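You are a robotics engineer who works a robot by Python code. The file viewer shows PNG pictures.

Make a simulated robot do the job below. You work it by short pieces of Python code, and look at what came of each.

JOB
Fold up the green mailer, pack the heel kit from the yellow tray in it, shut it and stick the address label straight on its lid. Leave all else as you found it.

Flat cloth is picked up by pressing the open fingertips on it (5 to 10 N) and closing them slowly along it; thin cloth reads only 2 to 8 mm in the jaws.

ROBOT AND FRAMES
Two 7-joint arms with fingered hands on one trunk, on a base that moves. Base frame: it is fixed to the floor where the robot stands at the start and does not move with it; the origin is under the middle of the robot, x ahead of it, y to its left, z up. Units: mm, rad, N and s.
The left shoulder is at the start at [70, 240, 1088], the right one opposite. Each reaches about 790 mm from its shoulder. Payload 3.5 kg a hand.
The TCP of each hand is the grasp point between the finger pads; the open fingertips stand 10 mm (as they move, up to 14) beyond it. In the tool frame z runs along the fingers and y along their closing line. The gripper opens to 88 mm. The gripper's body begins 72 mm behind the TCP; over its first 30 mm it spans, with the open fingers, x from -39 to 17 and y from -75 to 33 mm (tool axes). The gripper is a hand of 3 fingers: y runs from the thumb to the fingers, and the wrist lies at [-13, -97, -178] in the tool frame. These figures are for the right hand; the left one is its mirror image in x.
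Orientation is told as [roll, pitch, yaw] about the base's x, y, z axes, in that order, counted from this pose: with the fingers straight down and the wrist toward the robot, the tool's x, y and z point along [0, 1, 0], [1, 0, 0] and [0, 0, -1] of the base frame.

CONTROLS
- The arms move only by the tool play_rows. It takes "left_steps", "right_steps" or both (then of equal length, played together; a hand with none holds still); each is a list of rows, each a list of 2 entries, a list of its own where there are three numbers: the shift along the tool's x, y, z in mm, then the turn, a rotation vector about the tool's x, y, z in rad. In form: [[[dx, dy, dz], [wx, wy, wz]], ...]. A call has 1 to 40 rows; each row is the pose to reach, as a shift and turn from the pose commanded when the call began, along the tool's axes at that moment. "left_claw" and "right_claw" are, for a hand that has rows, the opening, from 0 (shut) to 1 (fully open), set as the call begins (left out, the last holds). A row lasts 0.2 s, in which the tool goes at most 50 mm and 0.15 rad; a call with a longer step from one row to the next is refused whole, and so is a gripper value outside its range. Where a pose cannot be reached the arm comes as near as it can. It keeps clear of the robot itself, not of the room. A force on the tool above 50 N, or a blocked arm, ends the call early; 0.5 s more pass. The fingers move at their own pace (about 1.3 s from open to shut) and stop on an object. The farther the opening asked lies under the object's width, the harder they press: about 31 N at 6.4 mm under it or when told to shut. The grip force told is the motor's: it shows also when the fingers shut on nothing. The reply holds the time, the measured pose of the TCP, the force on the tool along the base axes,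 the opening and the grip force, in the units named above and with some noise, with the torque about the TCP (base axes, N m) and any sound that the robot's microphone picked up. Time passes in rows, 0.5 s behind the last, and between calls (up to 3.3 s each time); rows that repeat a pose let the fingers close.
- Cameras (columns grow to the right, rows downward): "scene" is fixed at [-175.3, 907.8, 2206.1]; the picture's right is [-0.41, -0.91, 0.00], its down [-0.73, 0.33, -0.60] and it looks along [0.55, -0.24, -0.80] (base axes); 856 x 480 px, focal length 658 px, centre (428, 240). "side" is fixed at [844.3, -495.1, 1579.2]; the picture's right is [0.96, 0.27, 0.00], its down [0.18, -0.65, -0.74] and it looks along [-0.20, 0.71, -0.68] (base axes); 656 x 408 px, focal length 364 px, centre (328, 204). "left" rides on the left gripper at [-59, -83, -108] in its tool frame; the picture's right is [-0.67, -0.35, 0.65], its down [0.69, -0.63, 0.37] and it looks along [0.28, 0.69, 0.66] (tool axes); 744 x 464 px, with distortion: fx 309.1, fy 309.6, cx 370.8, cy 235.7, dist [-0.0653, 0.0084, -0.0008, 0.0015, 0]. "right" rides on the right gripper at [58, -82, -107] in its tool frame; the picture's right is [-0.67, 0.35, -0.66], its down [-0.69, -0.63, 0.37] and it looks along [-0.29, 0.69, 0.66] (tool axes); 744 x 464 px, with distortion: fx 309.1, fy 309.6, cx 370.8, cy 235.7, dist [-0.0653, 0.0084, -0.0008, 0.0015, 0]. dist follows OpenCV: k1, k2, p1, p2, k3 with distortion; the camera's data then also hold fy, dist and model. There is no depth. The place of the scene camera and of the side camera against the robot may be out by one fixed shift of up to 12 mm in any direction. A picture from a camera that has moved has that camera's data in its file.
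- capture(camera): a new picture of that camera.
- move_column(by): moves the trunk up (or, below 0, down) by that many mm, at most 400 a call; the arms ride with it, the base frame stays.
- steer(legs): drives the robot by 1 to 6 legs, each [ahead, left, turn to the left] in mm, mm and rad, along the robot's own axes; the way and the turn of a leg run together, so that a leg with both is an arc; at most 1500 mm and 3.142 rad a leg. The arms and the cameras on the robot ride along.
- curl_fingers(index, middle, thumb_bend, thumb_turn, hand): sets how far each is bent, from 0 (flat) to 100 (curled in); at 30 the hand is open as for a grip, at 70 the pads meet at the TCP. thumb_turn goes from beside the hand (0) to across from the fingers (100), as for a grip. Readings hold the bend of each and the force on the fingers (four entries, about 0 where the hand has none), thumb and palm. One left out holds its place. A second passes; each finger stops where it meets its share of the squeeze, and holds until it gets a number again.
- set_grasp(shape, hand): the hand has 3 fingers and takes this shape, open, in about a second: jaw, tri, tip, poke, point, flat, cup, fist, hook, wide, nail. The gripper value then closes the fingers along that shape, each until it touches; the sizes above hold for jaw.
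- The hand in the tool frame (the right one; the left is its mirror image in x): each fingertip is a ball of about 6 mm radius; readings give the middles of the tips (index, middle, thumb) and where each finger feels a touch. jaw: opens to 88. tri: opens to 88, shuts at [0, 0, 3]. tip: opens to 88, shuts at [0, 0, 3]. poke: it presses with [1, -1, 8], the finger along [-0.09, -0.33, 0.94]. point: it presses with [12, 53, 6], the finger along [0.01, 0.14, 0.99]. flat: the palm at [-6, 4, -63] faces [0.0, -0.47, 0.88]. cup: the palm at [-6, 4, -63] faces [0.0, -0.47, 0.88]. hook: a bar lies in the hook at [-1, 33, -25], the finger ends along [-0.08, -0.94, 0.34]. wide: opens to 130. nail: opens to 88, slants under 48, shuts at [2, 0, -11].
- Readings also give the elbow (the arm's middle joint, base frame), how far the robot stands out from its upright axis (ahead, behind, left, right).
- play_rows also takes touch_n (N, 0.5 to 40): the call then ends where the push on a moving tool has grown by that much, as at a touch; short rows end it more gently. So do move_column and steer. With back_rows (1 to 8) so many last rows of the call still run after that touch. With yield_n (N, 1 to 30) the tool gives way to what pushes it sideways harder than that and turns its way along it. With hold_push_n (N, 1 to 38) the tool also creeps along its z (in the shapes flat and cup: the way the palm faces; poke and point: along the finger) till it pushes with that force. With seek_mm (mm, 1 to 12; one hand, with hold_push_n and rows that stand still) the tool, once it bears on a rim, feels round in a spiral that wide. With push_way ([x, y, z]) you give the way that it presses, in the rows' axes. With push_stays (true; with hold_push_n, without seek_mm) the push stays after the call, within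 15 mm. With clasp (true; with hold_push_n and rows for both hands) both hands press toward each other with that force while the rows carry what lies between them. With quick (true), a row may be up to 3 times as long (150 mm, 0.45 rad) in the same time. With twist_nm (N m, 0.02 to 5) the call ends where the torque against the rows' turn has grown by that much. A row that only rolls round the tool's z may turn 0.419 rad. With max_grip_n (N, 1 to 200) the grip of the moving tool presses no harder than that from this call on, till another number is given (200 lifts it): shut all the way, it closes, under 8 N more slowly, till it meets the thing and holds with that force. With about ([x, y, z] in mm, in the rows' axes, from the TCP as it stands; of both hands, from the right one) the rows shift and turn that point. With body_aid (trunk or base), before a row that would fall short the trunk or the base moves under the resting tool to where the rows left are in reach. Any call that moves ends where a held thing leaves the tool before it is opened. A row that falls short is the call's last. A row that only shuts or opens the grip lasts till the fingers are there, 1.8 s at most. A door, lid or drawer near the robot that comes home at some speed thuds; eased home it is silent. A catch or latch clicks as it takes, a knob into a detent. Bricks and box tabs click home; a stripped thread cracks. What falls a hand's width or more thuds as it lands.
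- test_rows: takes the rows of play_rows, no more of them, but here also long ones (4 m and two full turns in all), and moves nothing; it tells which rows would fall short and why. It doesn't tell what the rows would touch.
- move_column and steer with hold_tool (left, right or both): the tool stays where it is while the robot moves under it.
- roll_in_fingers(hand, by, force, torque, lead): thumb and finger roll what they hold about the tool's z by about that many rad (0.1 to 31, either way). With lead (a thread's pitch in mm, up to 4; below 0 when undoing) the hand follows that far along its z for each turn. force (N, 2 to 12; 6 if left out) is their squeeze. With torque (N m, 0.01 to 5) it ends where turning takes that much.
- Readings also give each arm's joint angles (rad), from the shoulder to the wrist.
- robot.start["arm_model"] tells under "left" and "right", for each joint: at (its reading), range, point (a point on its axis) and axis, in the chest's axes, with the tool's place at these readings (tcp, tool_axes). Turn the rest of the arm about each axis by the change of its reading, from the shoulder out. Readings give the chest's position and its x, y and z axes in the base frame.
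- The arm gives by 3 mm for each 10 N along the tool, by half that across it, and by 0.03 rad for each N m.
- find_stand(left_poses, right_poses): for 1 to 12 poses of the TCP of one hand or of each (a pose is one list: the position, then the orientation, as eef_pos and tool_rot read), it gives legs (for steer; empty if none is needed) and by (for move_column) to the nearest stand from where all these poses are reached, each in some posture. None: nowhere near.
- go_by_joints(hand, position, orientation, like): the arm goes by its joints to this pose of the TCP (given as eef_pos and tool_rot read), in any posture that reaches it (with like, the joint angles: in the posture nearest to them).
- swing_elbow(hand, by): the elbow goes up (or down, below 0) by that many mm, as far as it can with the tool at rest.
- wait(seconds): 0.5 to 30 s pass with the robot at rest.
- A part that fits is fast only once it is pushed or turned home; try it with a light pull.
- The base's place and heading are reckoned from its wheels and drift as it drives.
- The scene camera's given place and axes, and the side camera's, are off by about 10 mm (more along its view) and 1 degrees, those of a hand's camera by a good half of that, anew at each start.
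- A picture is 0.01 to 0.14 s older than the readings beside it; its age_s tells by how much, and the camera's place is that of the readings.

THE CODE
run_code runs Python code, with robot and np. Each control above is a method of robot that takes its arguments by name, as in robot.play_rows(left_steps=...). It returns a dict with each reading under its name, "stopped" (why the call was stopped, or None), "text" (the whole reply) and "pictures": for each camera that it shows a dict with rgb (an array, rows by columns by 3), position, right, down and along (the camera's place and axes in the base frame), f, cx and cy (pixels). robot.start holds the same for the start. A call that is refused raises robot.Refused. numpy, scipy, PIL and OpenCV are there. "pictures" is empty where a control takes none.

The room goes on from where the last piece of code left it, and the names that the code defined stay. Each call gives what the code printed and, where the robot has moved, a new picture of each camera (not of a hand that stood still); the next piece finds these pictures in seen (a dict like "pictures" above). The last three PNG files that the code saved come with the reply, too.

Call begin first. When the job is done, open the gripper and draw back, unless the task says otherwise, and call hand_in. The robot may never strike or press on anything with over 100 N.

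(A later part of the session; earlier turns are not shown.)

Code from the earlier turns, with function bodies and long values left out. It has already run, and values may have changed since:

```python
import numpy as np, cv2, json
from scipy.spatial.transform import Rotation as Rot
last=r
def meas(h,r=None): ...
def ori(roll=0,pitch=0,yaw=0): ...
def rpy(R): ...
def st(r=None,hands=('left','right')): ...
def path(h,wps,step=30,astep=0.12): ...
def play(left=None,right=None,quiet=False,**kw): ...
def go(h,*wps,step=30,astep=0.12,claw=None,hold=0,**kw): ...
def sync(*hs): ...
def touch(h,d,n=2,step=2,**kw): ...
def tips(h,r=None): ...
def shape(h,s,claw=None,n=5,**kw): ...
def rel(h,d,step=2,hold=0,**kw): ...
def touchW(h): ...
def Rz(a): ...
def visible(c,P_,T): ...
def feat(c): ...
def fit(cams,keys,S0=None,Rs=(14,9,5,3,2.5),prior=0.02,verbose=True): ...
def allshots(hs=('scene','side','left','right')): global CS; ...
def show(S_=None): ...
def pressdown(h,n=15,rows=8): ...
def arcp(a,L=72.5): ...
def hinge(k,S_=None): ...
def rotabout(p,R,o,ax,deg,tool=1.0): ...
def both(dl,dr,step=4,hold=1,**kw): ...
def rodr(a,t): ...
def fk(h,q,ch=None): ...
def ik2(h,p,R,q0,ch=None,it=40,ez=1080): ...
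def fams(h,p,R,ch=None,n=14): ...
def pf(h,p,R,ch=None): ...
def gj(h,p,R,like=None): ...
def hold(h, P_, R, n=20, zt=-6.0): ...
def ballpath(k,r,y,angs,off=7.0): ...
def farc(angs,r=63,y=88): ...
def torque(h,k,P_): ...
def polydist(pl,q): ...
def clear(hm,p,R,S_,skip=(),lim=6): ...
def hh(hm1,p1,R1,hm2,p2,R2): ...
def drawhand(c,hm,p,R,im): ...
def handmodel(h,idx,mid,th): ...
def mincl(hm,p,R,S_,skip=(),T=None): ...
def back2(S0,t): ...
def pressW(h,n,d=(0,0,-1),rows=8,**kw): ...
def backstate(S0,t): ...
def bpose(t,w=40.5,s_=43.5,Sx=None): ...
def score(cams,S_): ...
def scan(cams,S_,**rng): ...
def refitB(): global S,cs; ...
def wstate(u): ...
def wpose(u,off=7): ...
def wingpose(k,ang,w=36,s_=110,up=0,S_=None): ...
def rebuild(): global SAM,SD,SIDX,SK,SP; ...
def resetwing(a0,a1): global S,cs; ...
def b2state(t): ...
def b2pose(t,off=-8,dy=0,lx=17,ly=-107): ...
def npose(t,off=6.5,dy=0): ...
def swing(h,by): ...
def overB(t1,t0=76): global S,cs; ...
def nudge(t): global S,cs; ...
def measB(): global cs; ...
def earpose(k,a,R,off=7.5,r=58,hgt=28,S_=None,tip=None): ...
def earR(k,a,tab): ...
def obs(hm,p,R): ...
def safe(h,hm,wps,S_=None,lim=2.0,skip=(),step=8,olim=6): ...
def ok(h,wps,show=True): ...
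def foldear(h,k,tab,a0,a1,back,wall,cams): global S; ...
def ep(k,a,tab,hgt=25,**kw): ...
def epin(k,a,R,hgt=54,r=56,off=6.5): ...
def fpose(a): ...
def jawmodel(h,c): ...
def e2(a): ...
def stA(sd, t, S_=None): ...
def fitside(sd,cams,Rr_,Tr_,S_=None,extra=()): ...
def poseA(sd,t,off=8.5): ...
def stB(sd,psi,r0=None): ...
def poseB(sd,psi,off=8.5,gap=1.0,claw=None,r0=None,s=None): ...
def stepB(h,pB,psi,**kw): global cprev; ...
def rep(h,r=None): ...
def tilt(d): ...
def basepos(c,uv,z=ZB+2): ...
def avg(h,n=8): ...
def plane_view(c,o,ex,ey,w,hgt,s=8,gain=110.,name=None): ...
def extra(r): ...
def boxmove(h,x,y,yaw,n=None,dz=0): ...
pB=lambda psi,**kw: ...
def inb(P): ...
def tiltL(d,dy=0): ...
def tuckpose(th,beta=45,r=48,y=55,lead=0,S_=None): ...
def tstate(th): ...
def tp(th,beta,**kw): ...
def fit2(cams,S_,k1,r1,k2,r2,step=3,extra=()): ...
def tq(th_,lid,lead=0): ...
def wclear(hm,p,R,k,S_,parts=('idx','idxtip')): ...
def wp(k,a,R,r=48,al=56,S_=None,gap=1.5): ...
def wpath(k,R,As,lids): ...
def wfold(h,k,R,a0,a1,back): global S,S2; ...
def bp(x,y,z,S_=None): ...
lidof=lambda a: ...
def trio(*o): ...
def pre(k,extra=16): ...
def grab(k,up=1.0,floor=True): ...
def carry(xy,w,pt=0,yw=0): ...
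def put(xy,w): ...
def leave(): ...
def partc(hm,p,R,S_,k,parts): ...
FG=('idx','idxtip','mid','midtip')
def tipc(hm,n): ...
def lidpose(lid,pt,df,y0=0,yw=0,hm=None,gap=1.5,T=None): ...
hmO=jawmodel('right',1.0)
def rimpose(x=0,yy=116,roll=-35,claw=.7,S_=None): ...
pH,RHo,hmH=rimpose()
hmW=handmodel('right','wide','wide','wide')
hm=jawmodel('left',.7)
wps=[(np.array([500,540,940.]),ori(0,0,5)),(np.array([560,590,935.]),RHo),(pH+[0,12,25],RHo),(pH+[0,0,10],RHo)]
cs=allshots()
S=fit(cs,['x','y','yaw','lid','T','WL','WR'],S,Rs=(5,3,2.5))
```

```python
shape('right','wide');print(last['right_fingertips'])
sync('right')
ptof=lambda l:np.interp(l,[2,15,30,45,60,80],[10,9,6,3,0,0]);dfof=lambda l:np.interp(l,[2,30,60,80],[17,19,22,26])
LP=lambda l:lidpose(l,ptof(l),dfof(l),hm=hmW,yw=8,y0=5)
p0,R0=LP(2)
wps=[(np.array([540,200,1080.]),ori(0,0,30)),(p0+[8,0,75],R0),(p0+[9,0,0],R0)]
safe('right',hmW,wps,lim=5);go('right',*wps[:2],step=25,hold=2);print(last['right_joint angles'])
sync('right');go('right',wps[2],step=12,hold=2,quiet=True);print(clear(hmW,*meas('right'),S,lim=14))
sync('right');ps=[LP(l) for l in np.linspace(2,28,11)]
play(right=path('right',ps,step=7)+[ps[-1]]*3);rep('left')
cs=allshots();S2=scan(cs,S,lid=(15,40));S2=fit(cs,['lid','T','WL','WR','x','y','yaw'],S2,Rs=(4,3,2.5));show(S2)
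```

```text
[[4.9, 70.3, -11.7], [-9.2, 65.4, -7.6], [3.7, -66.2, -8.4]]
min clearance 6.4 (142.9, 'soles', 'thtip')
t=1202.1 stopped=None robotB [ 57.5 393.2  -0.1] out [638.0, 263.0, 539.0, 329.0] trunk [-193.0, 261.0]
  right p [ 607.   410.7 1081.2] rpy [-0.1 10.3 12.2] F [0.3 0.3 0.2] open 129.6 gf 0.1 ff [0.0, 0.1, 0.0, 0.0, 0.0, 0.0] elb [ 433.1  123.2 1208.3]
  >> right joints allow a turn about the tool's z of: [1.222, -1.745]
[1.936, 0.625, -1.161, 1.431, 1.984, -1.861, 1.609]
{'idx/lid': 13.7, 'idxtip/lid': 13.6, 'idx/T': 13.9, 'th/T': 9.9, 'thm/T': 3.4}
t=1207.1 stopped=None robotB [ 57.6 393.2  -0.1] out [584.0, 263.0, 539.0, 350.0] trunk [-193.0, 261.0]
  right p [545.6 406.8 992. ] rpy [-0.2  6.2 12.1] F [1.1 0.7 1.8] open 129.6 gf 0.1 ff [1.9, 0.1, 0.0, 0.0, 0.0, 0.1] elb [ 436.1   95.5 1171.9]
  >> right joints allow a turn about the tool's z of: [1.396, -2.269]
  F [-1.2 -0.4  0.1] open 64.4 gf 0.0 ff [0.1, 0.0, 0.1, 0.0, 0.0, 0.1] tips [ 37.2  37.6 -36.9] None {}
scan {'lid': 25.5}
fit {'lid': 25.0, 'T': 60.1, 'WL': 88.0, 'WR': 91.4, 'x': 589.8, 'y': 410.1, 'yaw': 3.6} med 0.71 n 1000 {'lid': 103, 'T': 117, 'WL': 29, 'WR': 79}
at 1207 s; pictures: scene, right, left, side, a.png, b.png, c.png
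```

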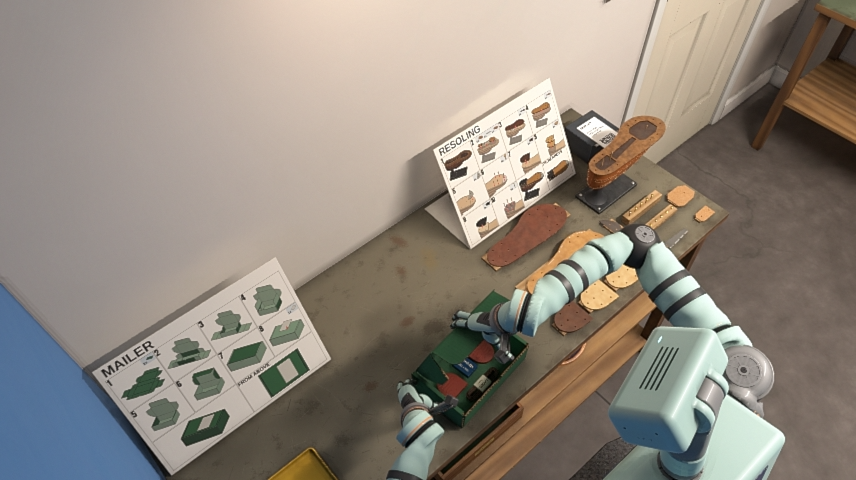

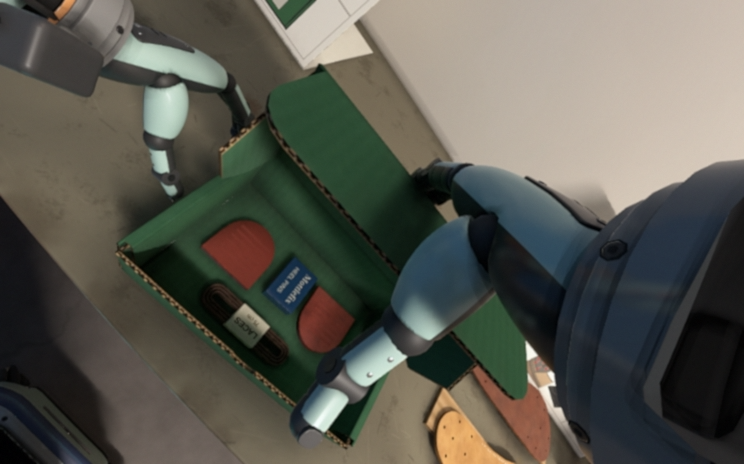

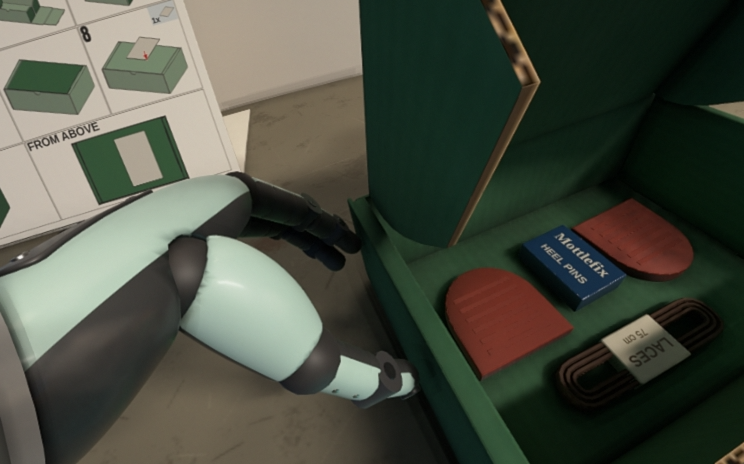

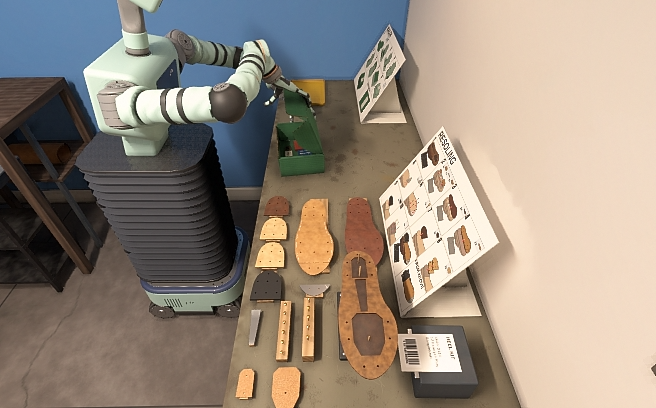

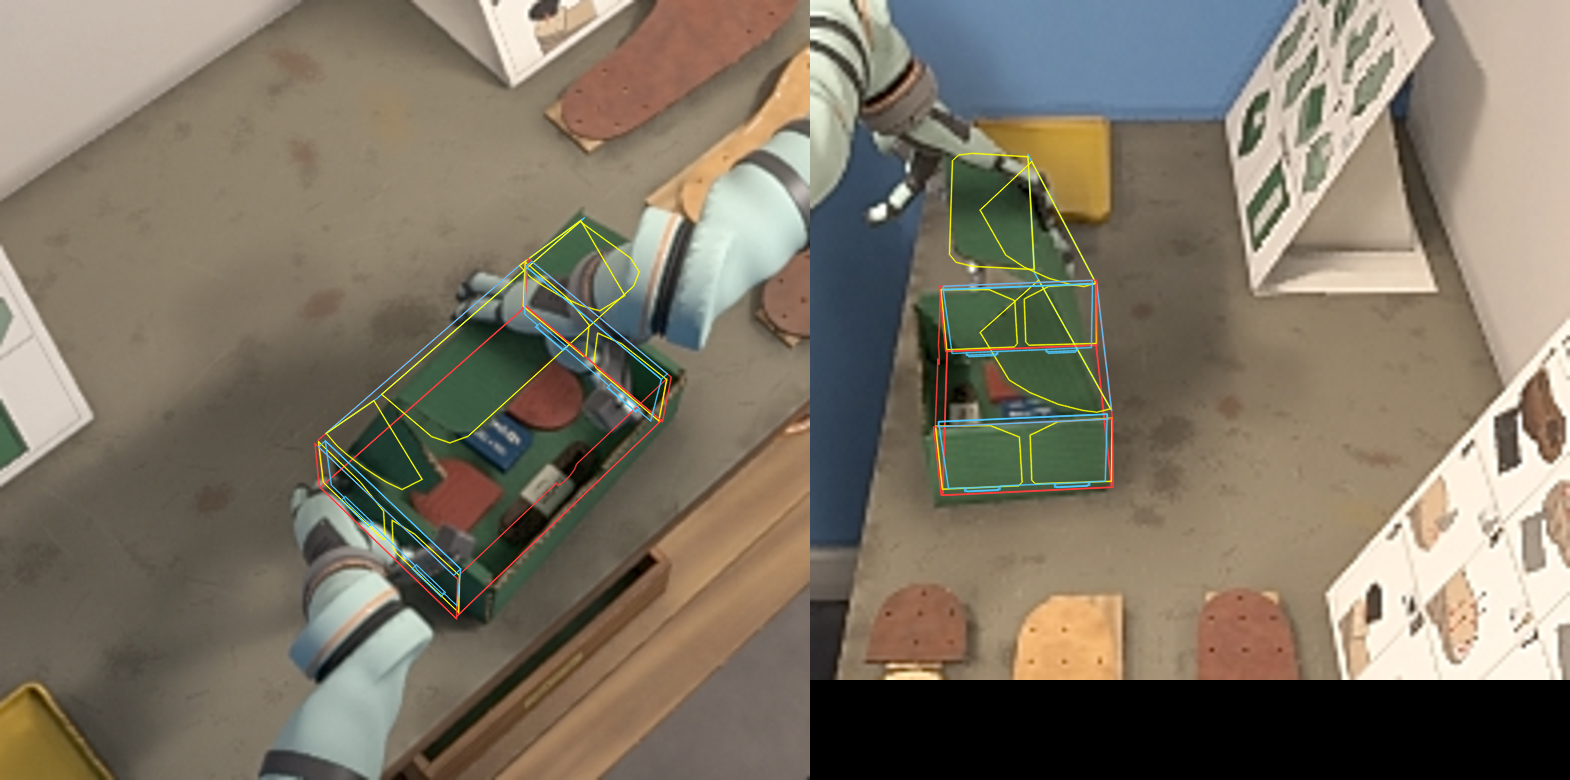

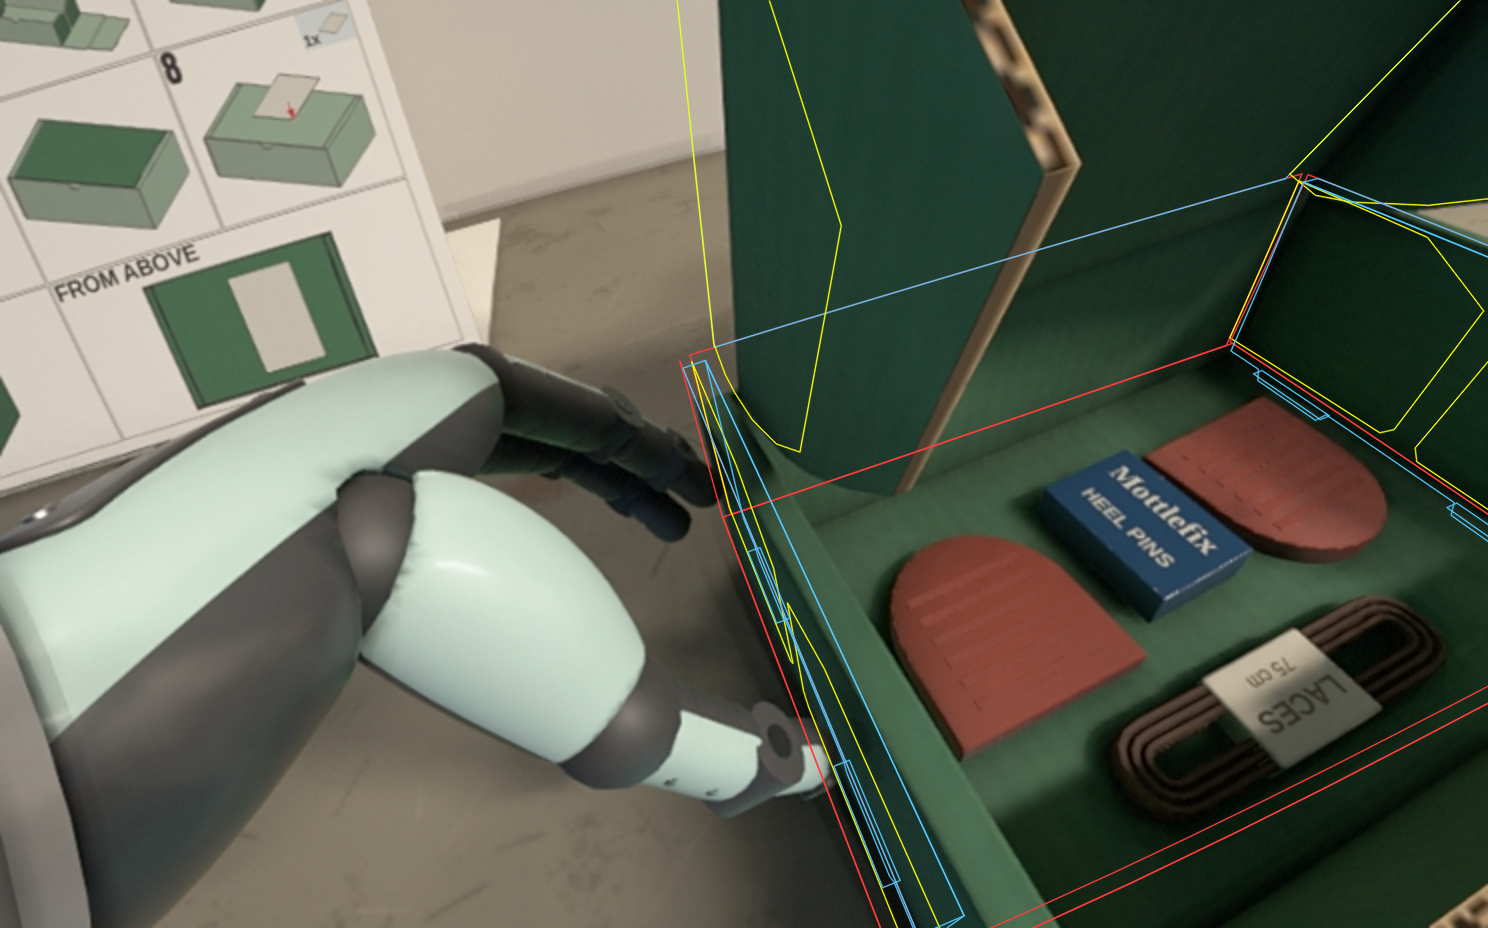

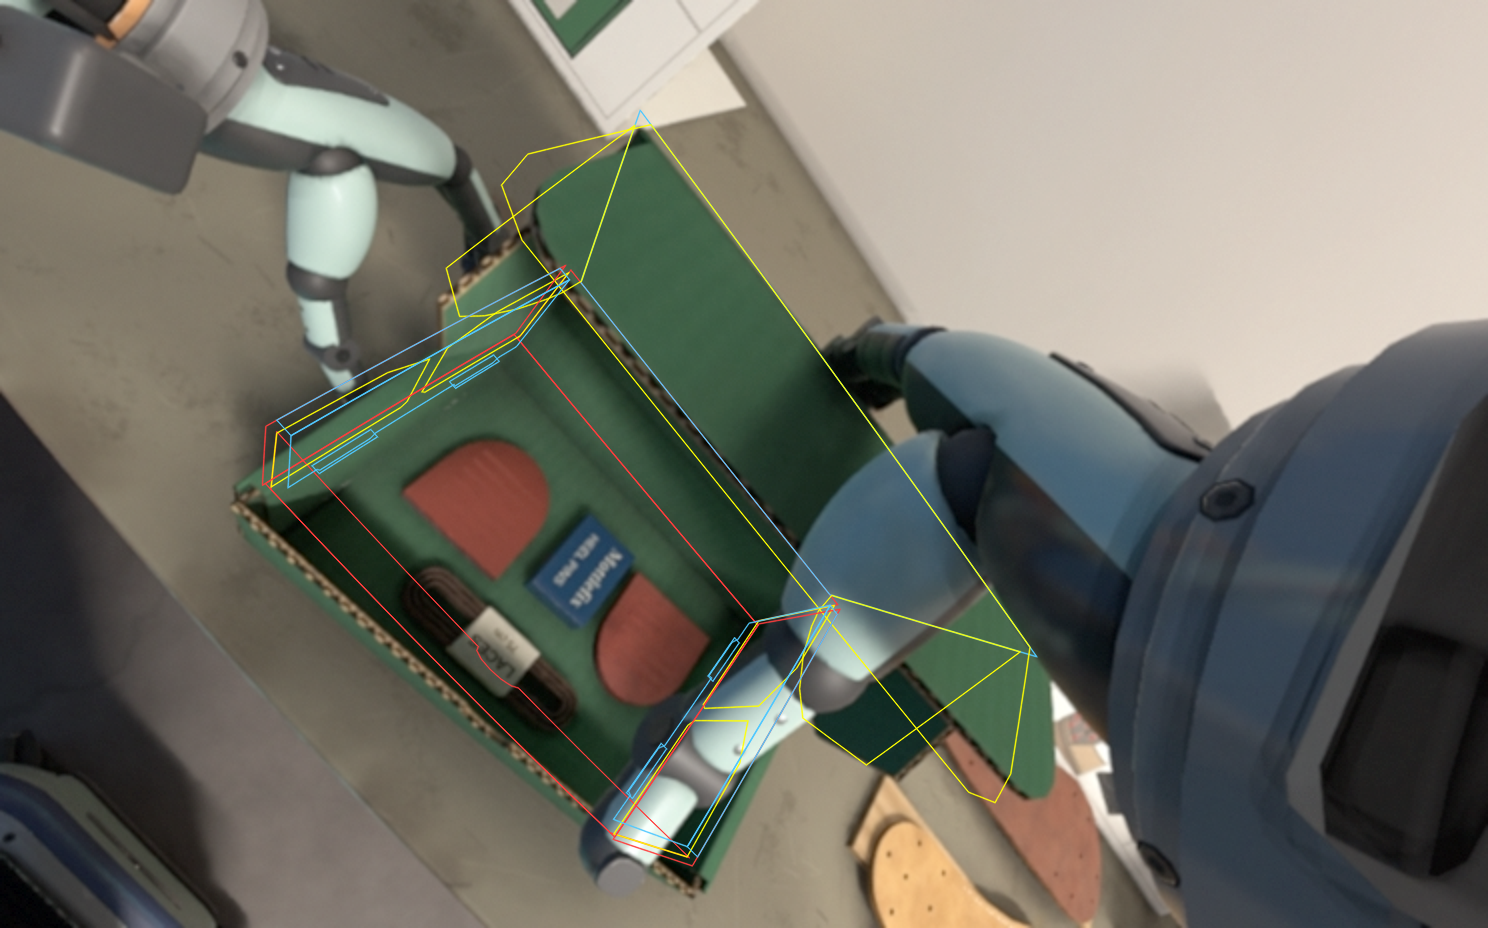

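```python
S2=dict(S,lid=22)
best=max((score(cs,dict(S2,x=x,y=y,yaw=yw,lid=l)),x,y,yw,l) for x in(570,575,580,585) for y in(396,401,406) for yw in(2,4,6,8) for l in(18,22));print(best)
S2.update(x=best[1],y=best[2],yaw=best[3],lid=best[4])
S2=fit(cs,['lid','x','y','yaw'],S2,Rs=(12,8,5,3));S2=fit(cs,['lid','T','WL','WR','x','y','yaw'],S2,Rs=(6,4,3,2.5));S3=fit(cs,['lid','T','WL','WR','x','y','yaw','pitch','z'],S2,Rs=(6,4,3,2.5));show(S2)
S=S2;st();print([inb(t) for t in tips('left')],[None if t is None else inb(t) for t in touchW('right')])
```

```text
(np.float32(862.7619), 580, 401, 8, 22)
fit {'lid': 20.2, 'x': 576.7, 'y': 403.0, 'yaw': 7.8} med 0.49 n 1489 {'lid': 201}
fit {'lid': 20.5, 'T': 58.7, 'WL': 92.6, 'WR': 92.0, 'x': 576.6, 'y': 403.2, 'yaw': 7.7} med 0.41 n 1464 {'lid': 202, 'T': 147, 'WL': 114, 'WR': 66}
fit {'lid': 20.2, 'T': 58.8, 'WL': 92.5, 'WR': 91.3, 'x': 576.9, 'y': 403.2, 'yaw': 7.6, 'pitch': -0.1, 'z': 801.0} med 0.4 n 1480 {'lid': 205, 'T': 151, 'WL': 113, 'WR': 69}
t=1207.1 stopped=None robotB [ 57.6 393.2  -0.1] out [584.0, 263.0, 539.0, 350.0] trunk [-193.0, 261.0]
  left p [582.3 533.3 860.9] rpy [-34.7   1.5   7.3] F [-1.2 -0.4  0.1] open 64.4 gf 0.0 ff [0.1, 0.0, 0.1, 0.0, 0.0, 0.1] elb [293.4 860.  990.4]
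  right p [545.6 406.8 992. ] rpy [-0.2  6.2 12.1] F [1.1 0.7 1.8] open 129.6 gf 0.1 ff [1.9, 0.1, 0.0, 0.0, 0.0, 0.1] elb [ 436.1   95.5 1171.9]
  >> right joints allow a turn about the tool's z of: [1.396, -2.269]
[array([ 60.2, 121.6,  56.9]), array([ 60.4, 133.3,  48.7]), array([-13.9, 127.4,  57.2])] [array([ 29.4,  19.4, 210.4]), None, None]
at 1207 s; pictures: a.png, b.png, c.png
```

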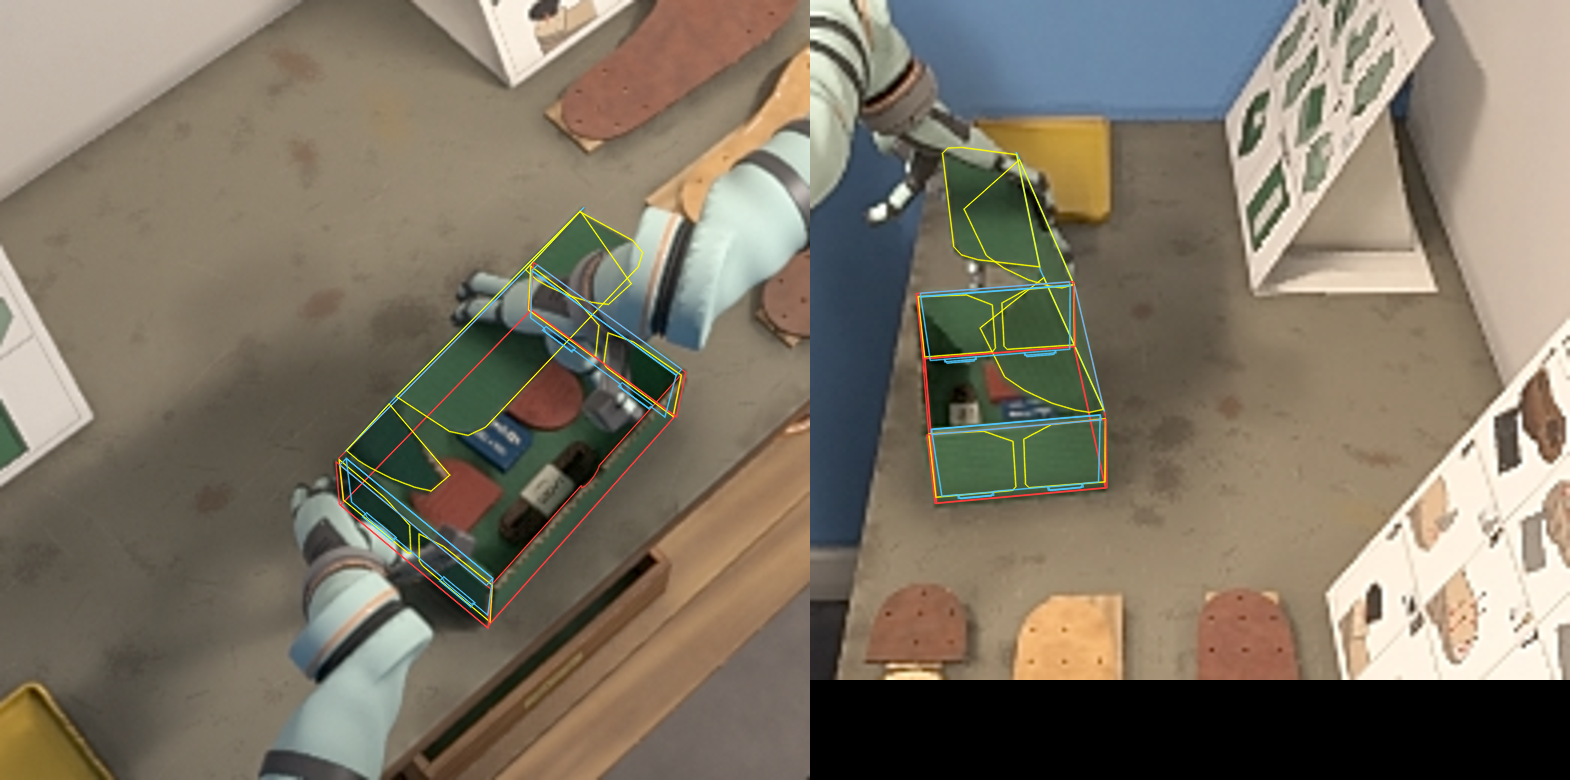

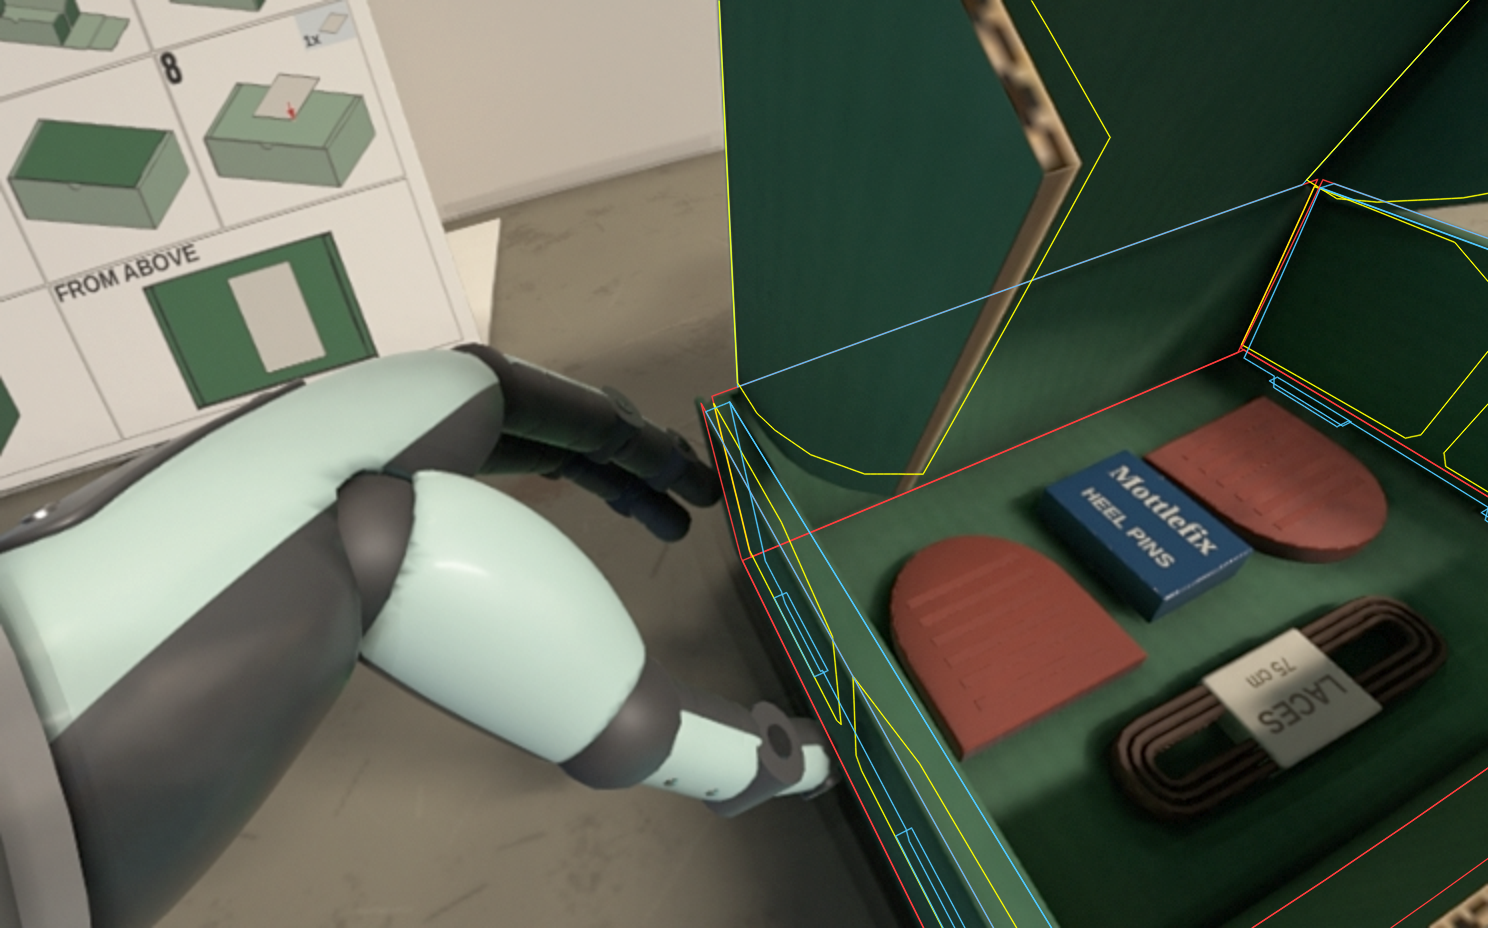

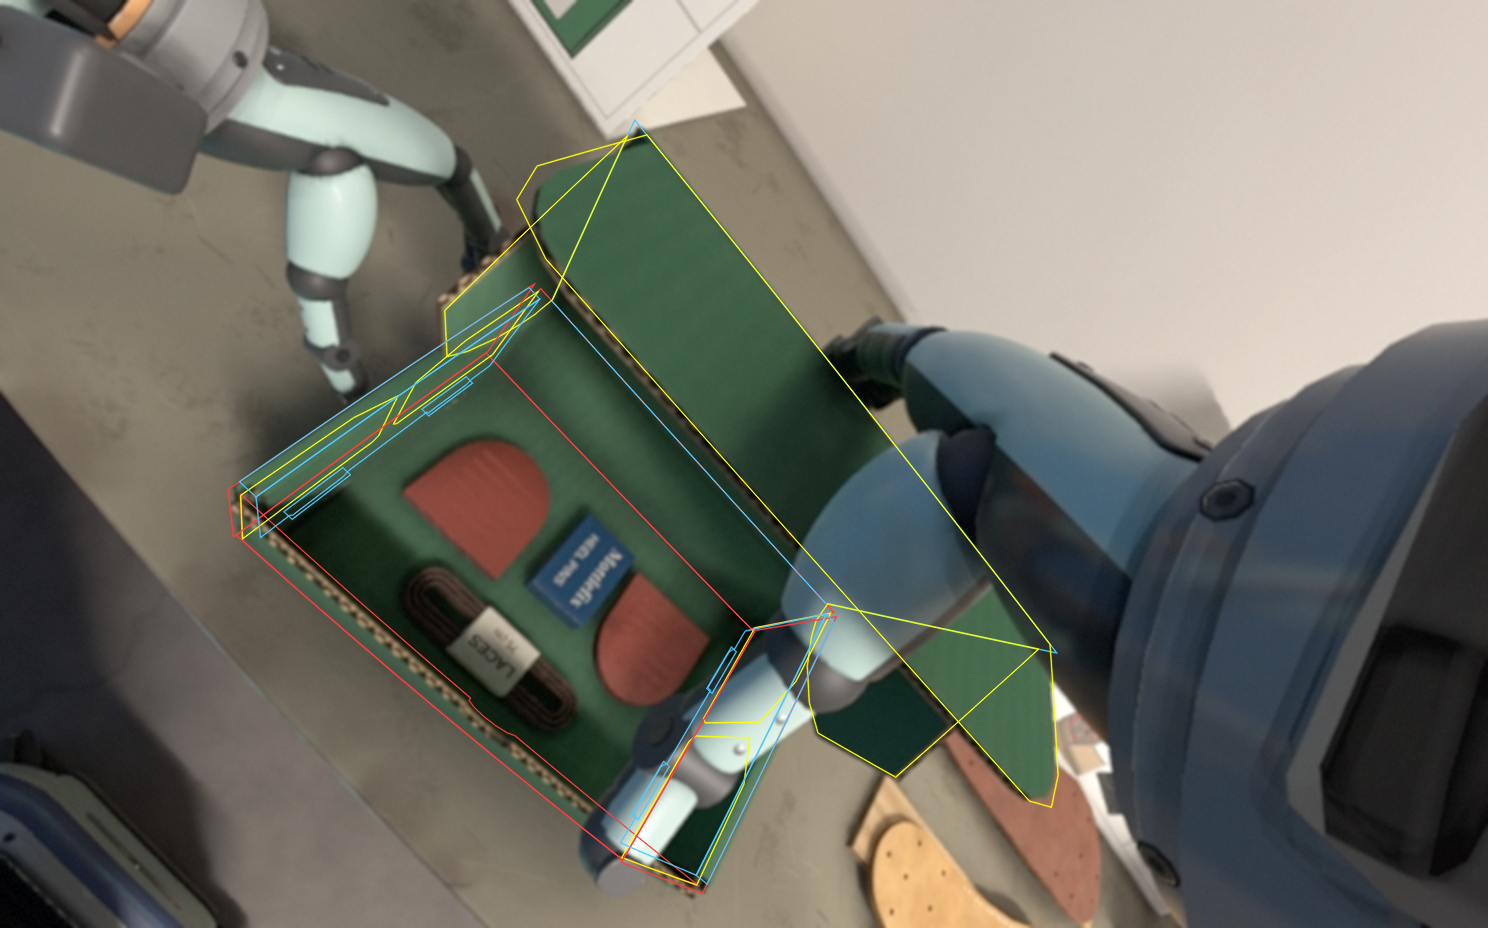

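```python
sync();rel('left',[-8,14,8],step=5,hold=1,quiet=True)
hmLc=jawmodel('left',.72)
for l in(30,45,60,75): print(l,clear(hmLc,*meas('left'),dict(S,lid=l),lim=15))
ptof=lambda l:np.interp(l,[20,30,45,60,80],[6,5,3,0,0]);dfof=lambda l:np.interp(l,[20,45,80],[19,30,36])
LP=lambda l:lidpose(l,ptof(l),dfof(l),hm=hmW,yw=4.5,y0=15,gap=1.0)
print(LP(20.5)[0],meas('right')[0])
sync('right');ps=[LP(l) for l in np.linspace(23,42,9)]
play(right=path('right',ps,step=6)+[ps[-1]]*3,touch_n=6)
def lidfit(lo,hi,keys=('lid','T','WL','WR','x','y','yaw')):
    global S,cs
    cs=allshots();S2=scan(cs,S,lid=(lo,hi));S2=fit(cs,['lid','x','y','yaw'],S2,Rs=(9,6,4,3),verbose=False);S=fit(cs,list(keys),S2,Rs=(4,3,2.5));show(S)
lidfit(28,48)
```

```text
30 {'idxtip/L': 12.3, 'idxtip/Lr': 14.2}
45 {'idxtip/L': 12.3, 'idxtip/Lr': 14.2}
60 {'idxtip/L': 12.3, 'idxtip/Lr': 14.2}
75 {'idxtip/L': 12.3, 'idxtip/Lr': 14.2}
[545.  410.6 994.1] [545.4 407.  991.7]
t=1212.0 stopped=None robotB [ 57.6 393.2  -0.1] out [576.0, 263.0, 550.0, 360.0] trunk [-193.0, 261.0]
  right p [506.8 405.8 962.4] rpy [ 0.2  3.2 12.5] F [1.4 0.  3.7] open 130.0 gf 0.2 ff [2.0, 0.5, 0.0, 0.0, 0.0, 0.0] elb [ 435.7   82.7 1162.5]
  >> right joints allow a turn about the tool's z of: [1.222, -2.443]
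scan {'lid': 37.0}
fit {'lid': 35.1, 'T': 58.5, 'WL': 90.6, 'WR': 87.7, 'x': 570.2, 'y': 402.7, 'yaw': 9.0} med 0.6 n 769 {'lid': 72, 'T': 110, 'WL': 28, 'WR': 48}
at 1212 s; pictures: scene, right, left, side, a.png, b.png, c.png
```

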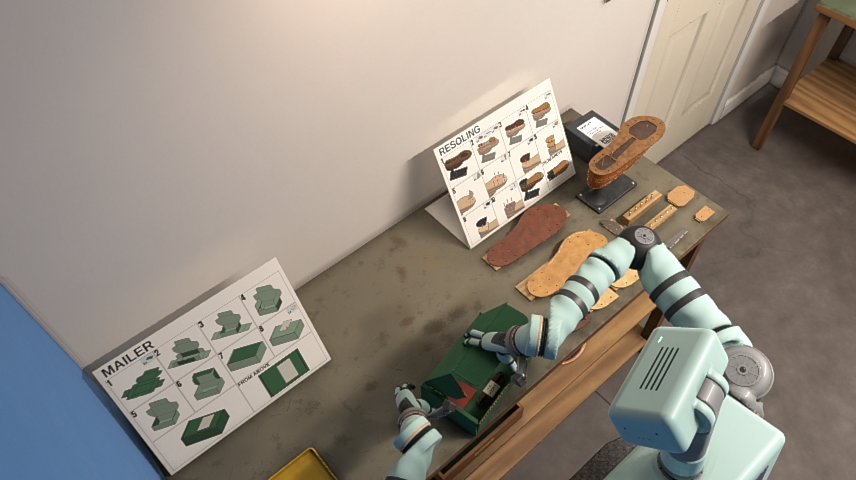

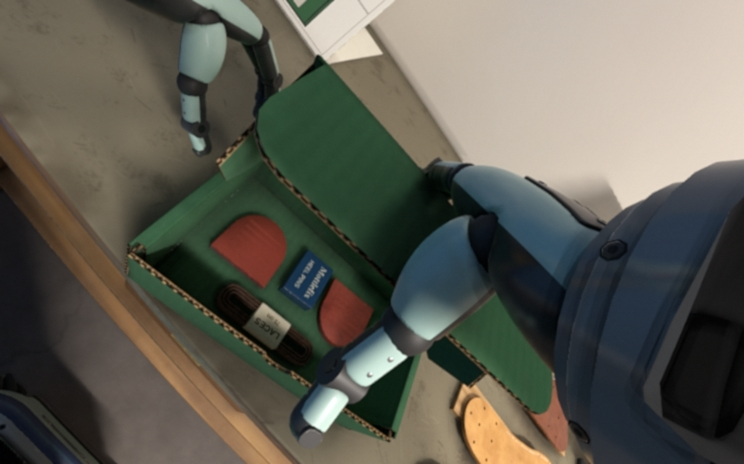

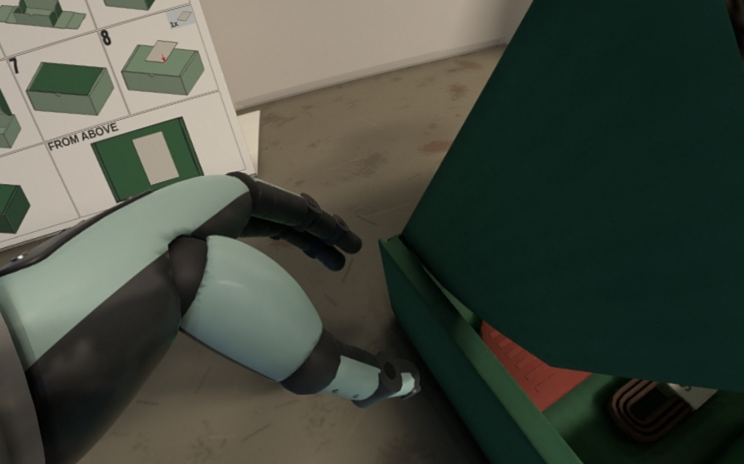

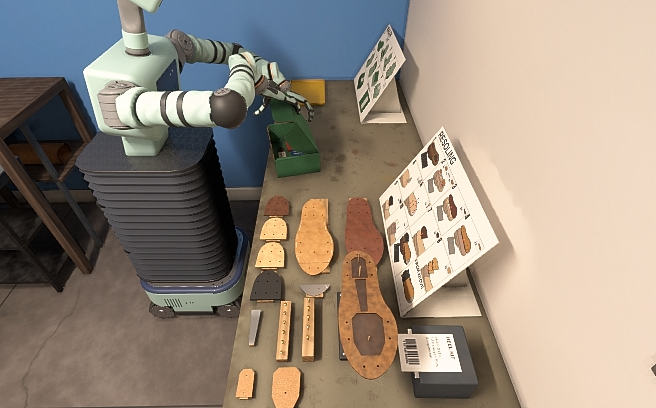

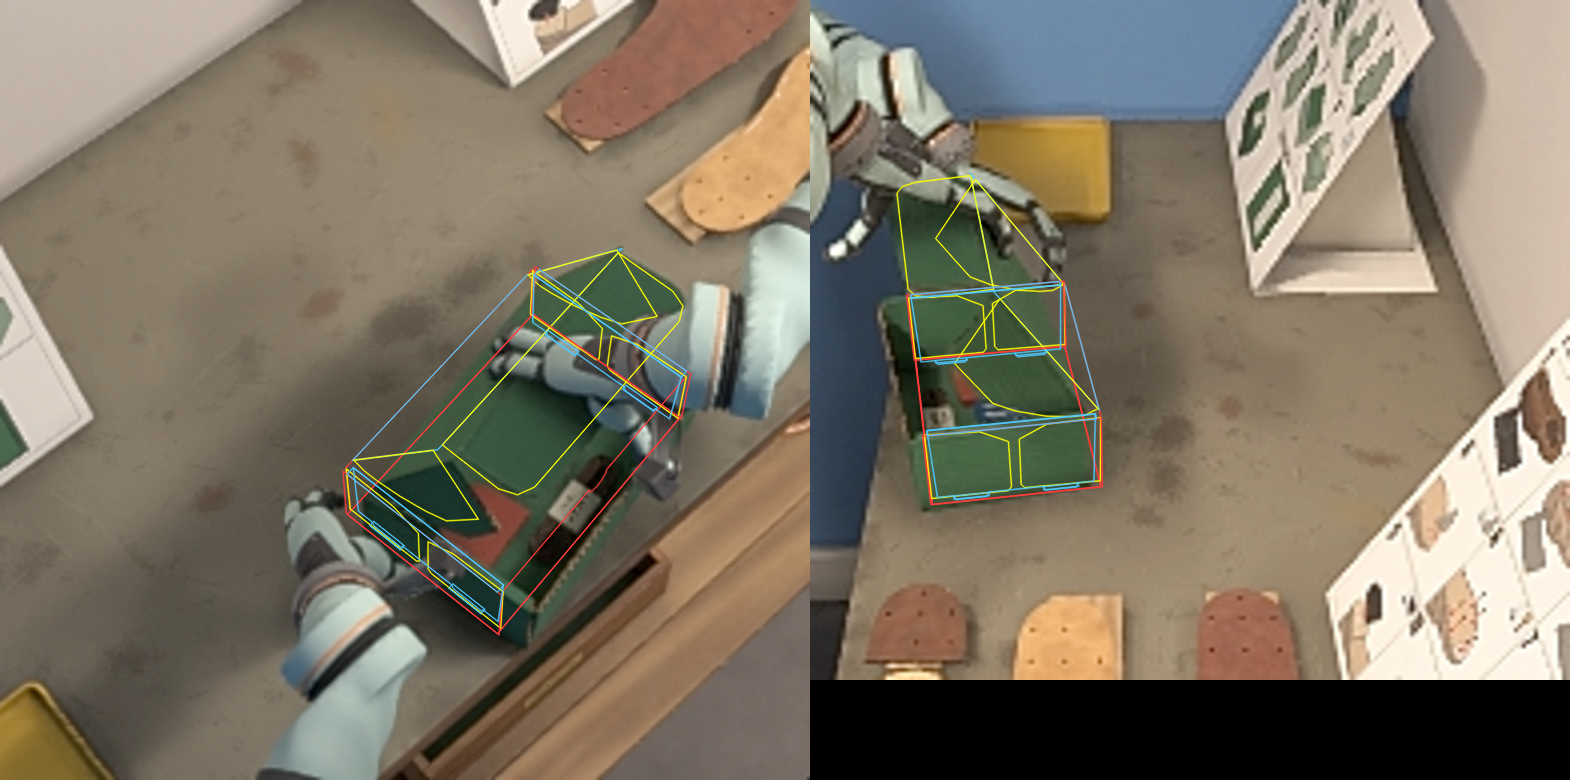

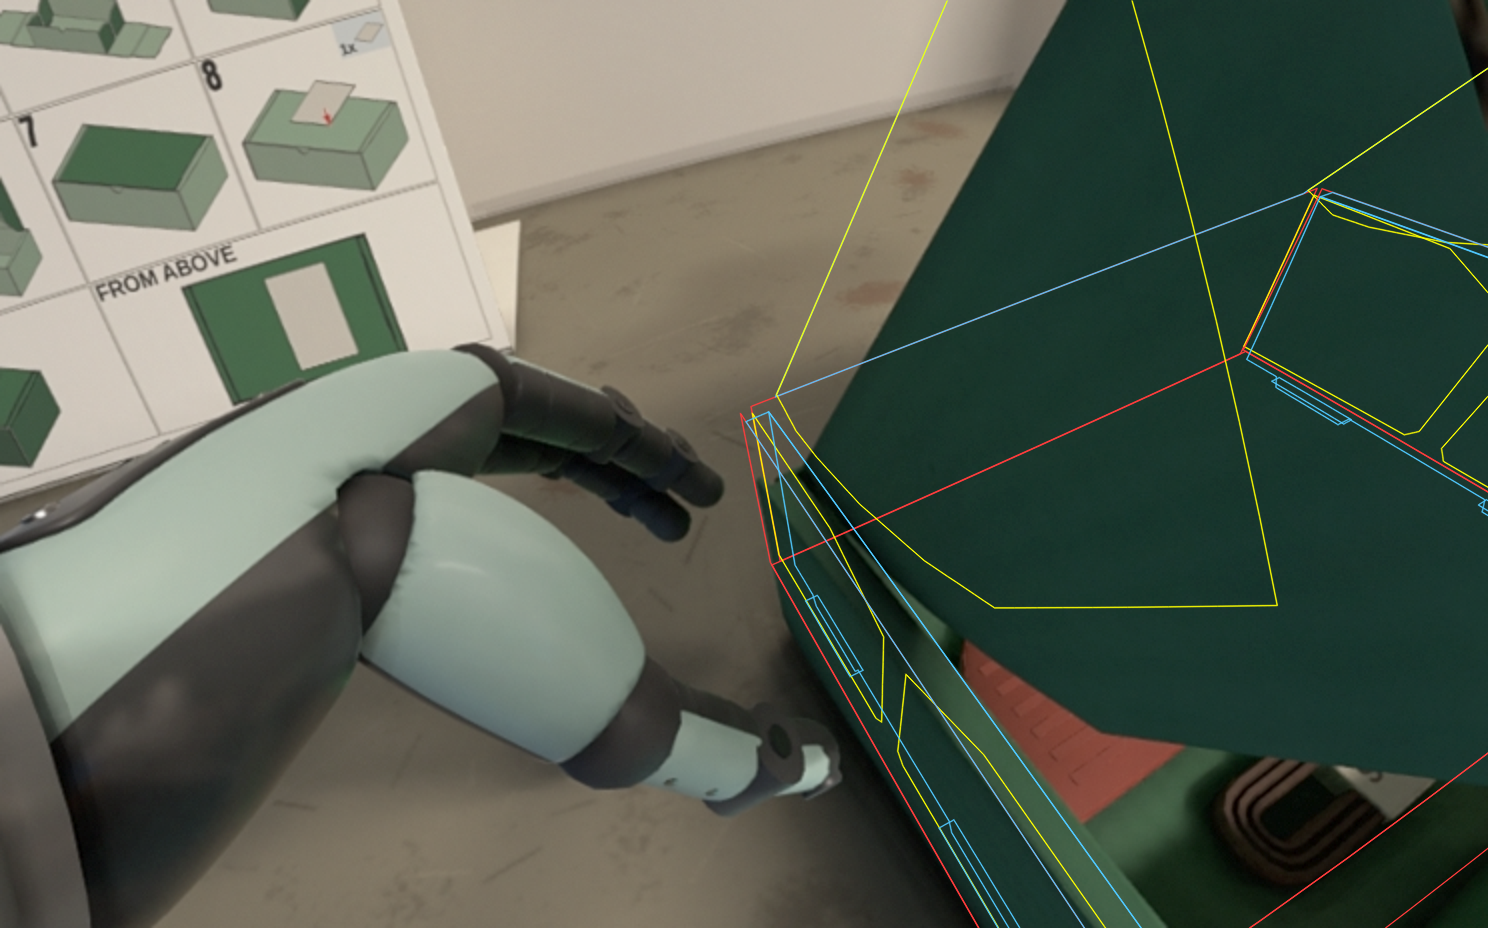

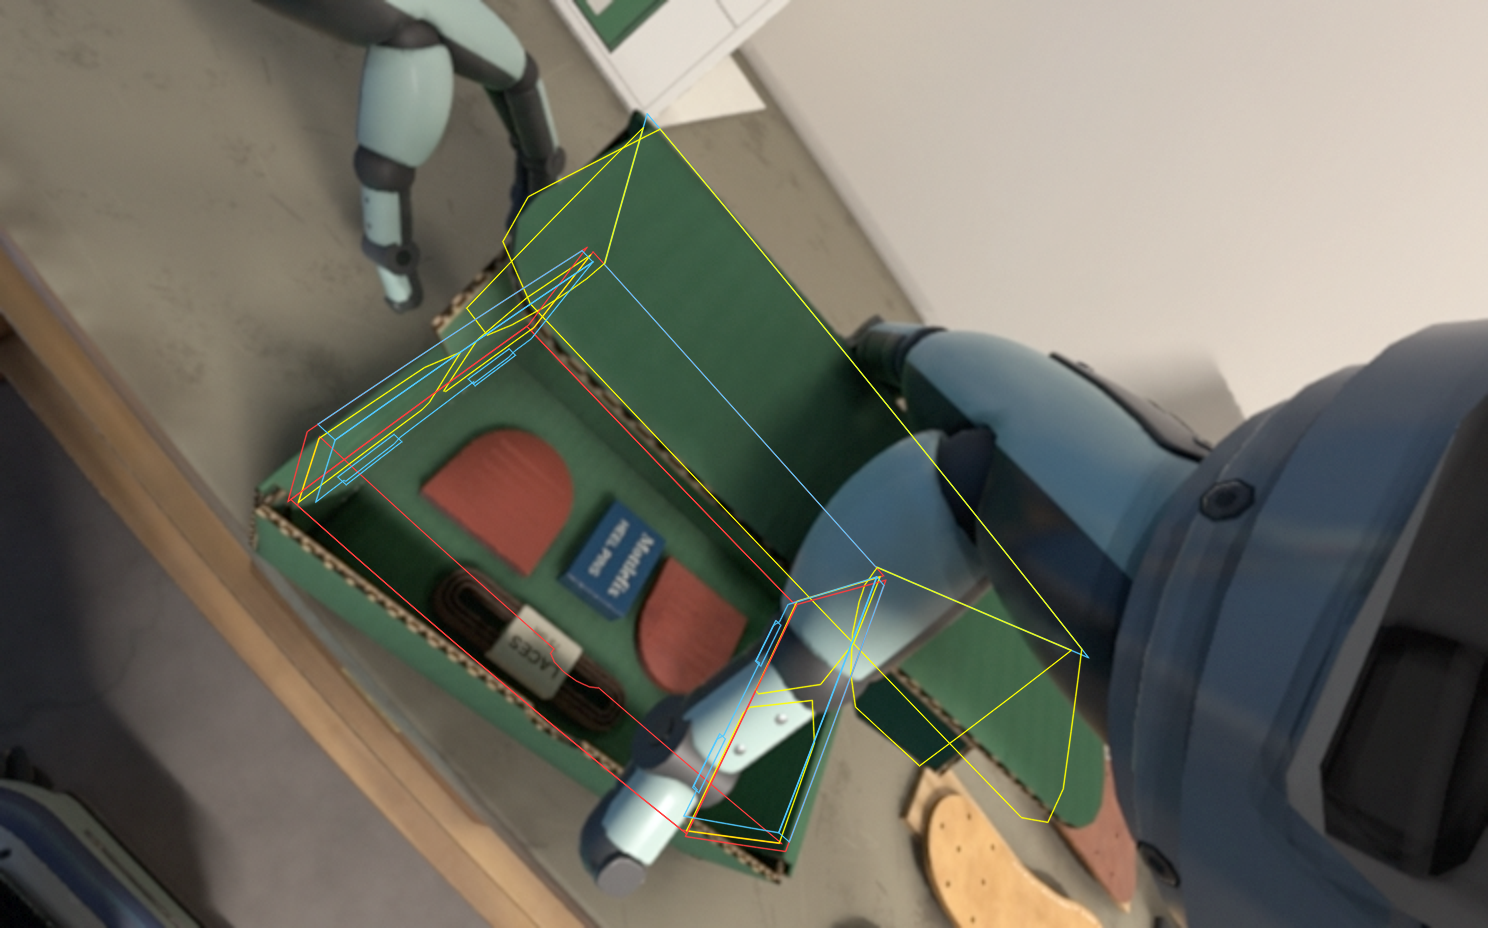

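```python
def gfit(xs,ys,yws,ls,keys=('lid','T','WL','WR','x','y','yaw')):
    global S
    best=max((float(score(cs,dict(S,x=x,y=y,yaw=yw,lid=l))),x,y,yw,l) for x in xs for y in ys for yw in yws for l in ls);print(best)
    S2=dict(S,x=best[1],y=best[2],yaw=best[3],lid=best[4])
    S2=fit(cs,['lid','x','y','yaw'],S2,Rs=(12,8,5,3),verbose=False);S=fit(cs,list(keys),S2,Rs=(6,4,3,2.5));show(S)
S.update(WL=91,WR=92)
gfit((550,555,560),(396,401),(10,12,14),(28,32))
S3=fit(cs,['lid','T','x','y','yaw','pitch','z'],S,Rs=(6,4,3,2.5))
print([bp(a,b,0) for a,b in((-76,119),(-76,-119))],inb(tips('right')[0]))
```

```text
(723.08642578125, 555, 401, 12, 32)
fit {'lid': 30.2, 'T': 59.1, 'WL': 86.6, 'WR': 92.4, 'x': 553.3, 'y': 400.6, 'yaw': 12.7} med 0.46 n 1231 {'lid': 173, 'T': 126, 'WL': 77, 'WR': 75}
fit {'lid': 29.9, 'T': 58.7, 'x': 553.6, 'y': 400.8, 'yaw': 12.7, 'pitch': -0.4, 'z': 802.2} med 0.47 n 1230 {'lid': 172, 'T': 123}
[array([452.9, 499.9, 802.2]), array([505.4, 267.7, 802.2])] [ 27.1  19.8 168.5]
at 1212 s; pictures: a.png, b.png, c.png
```

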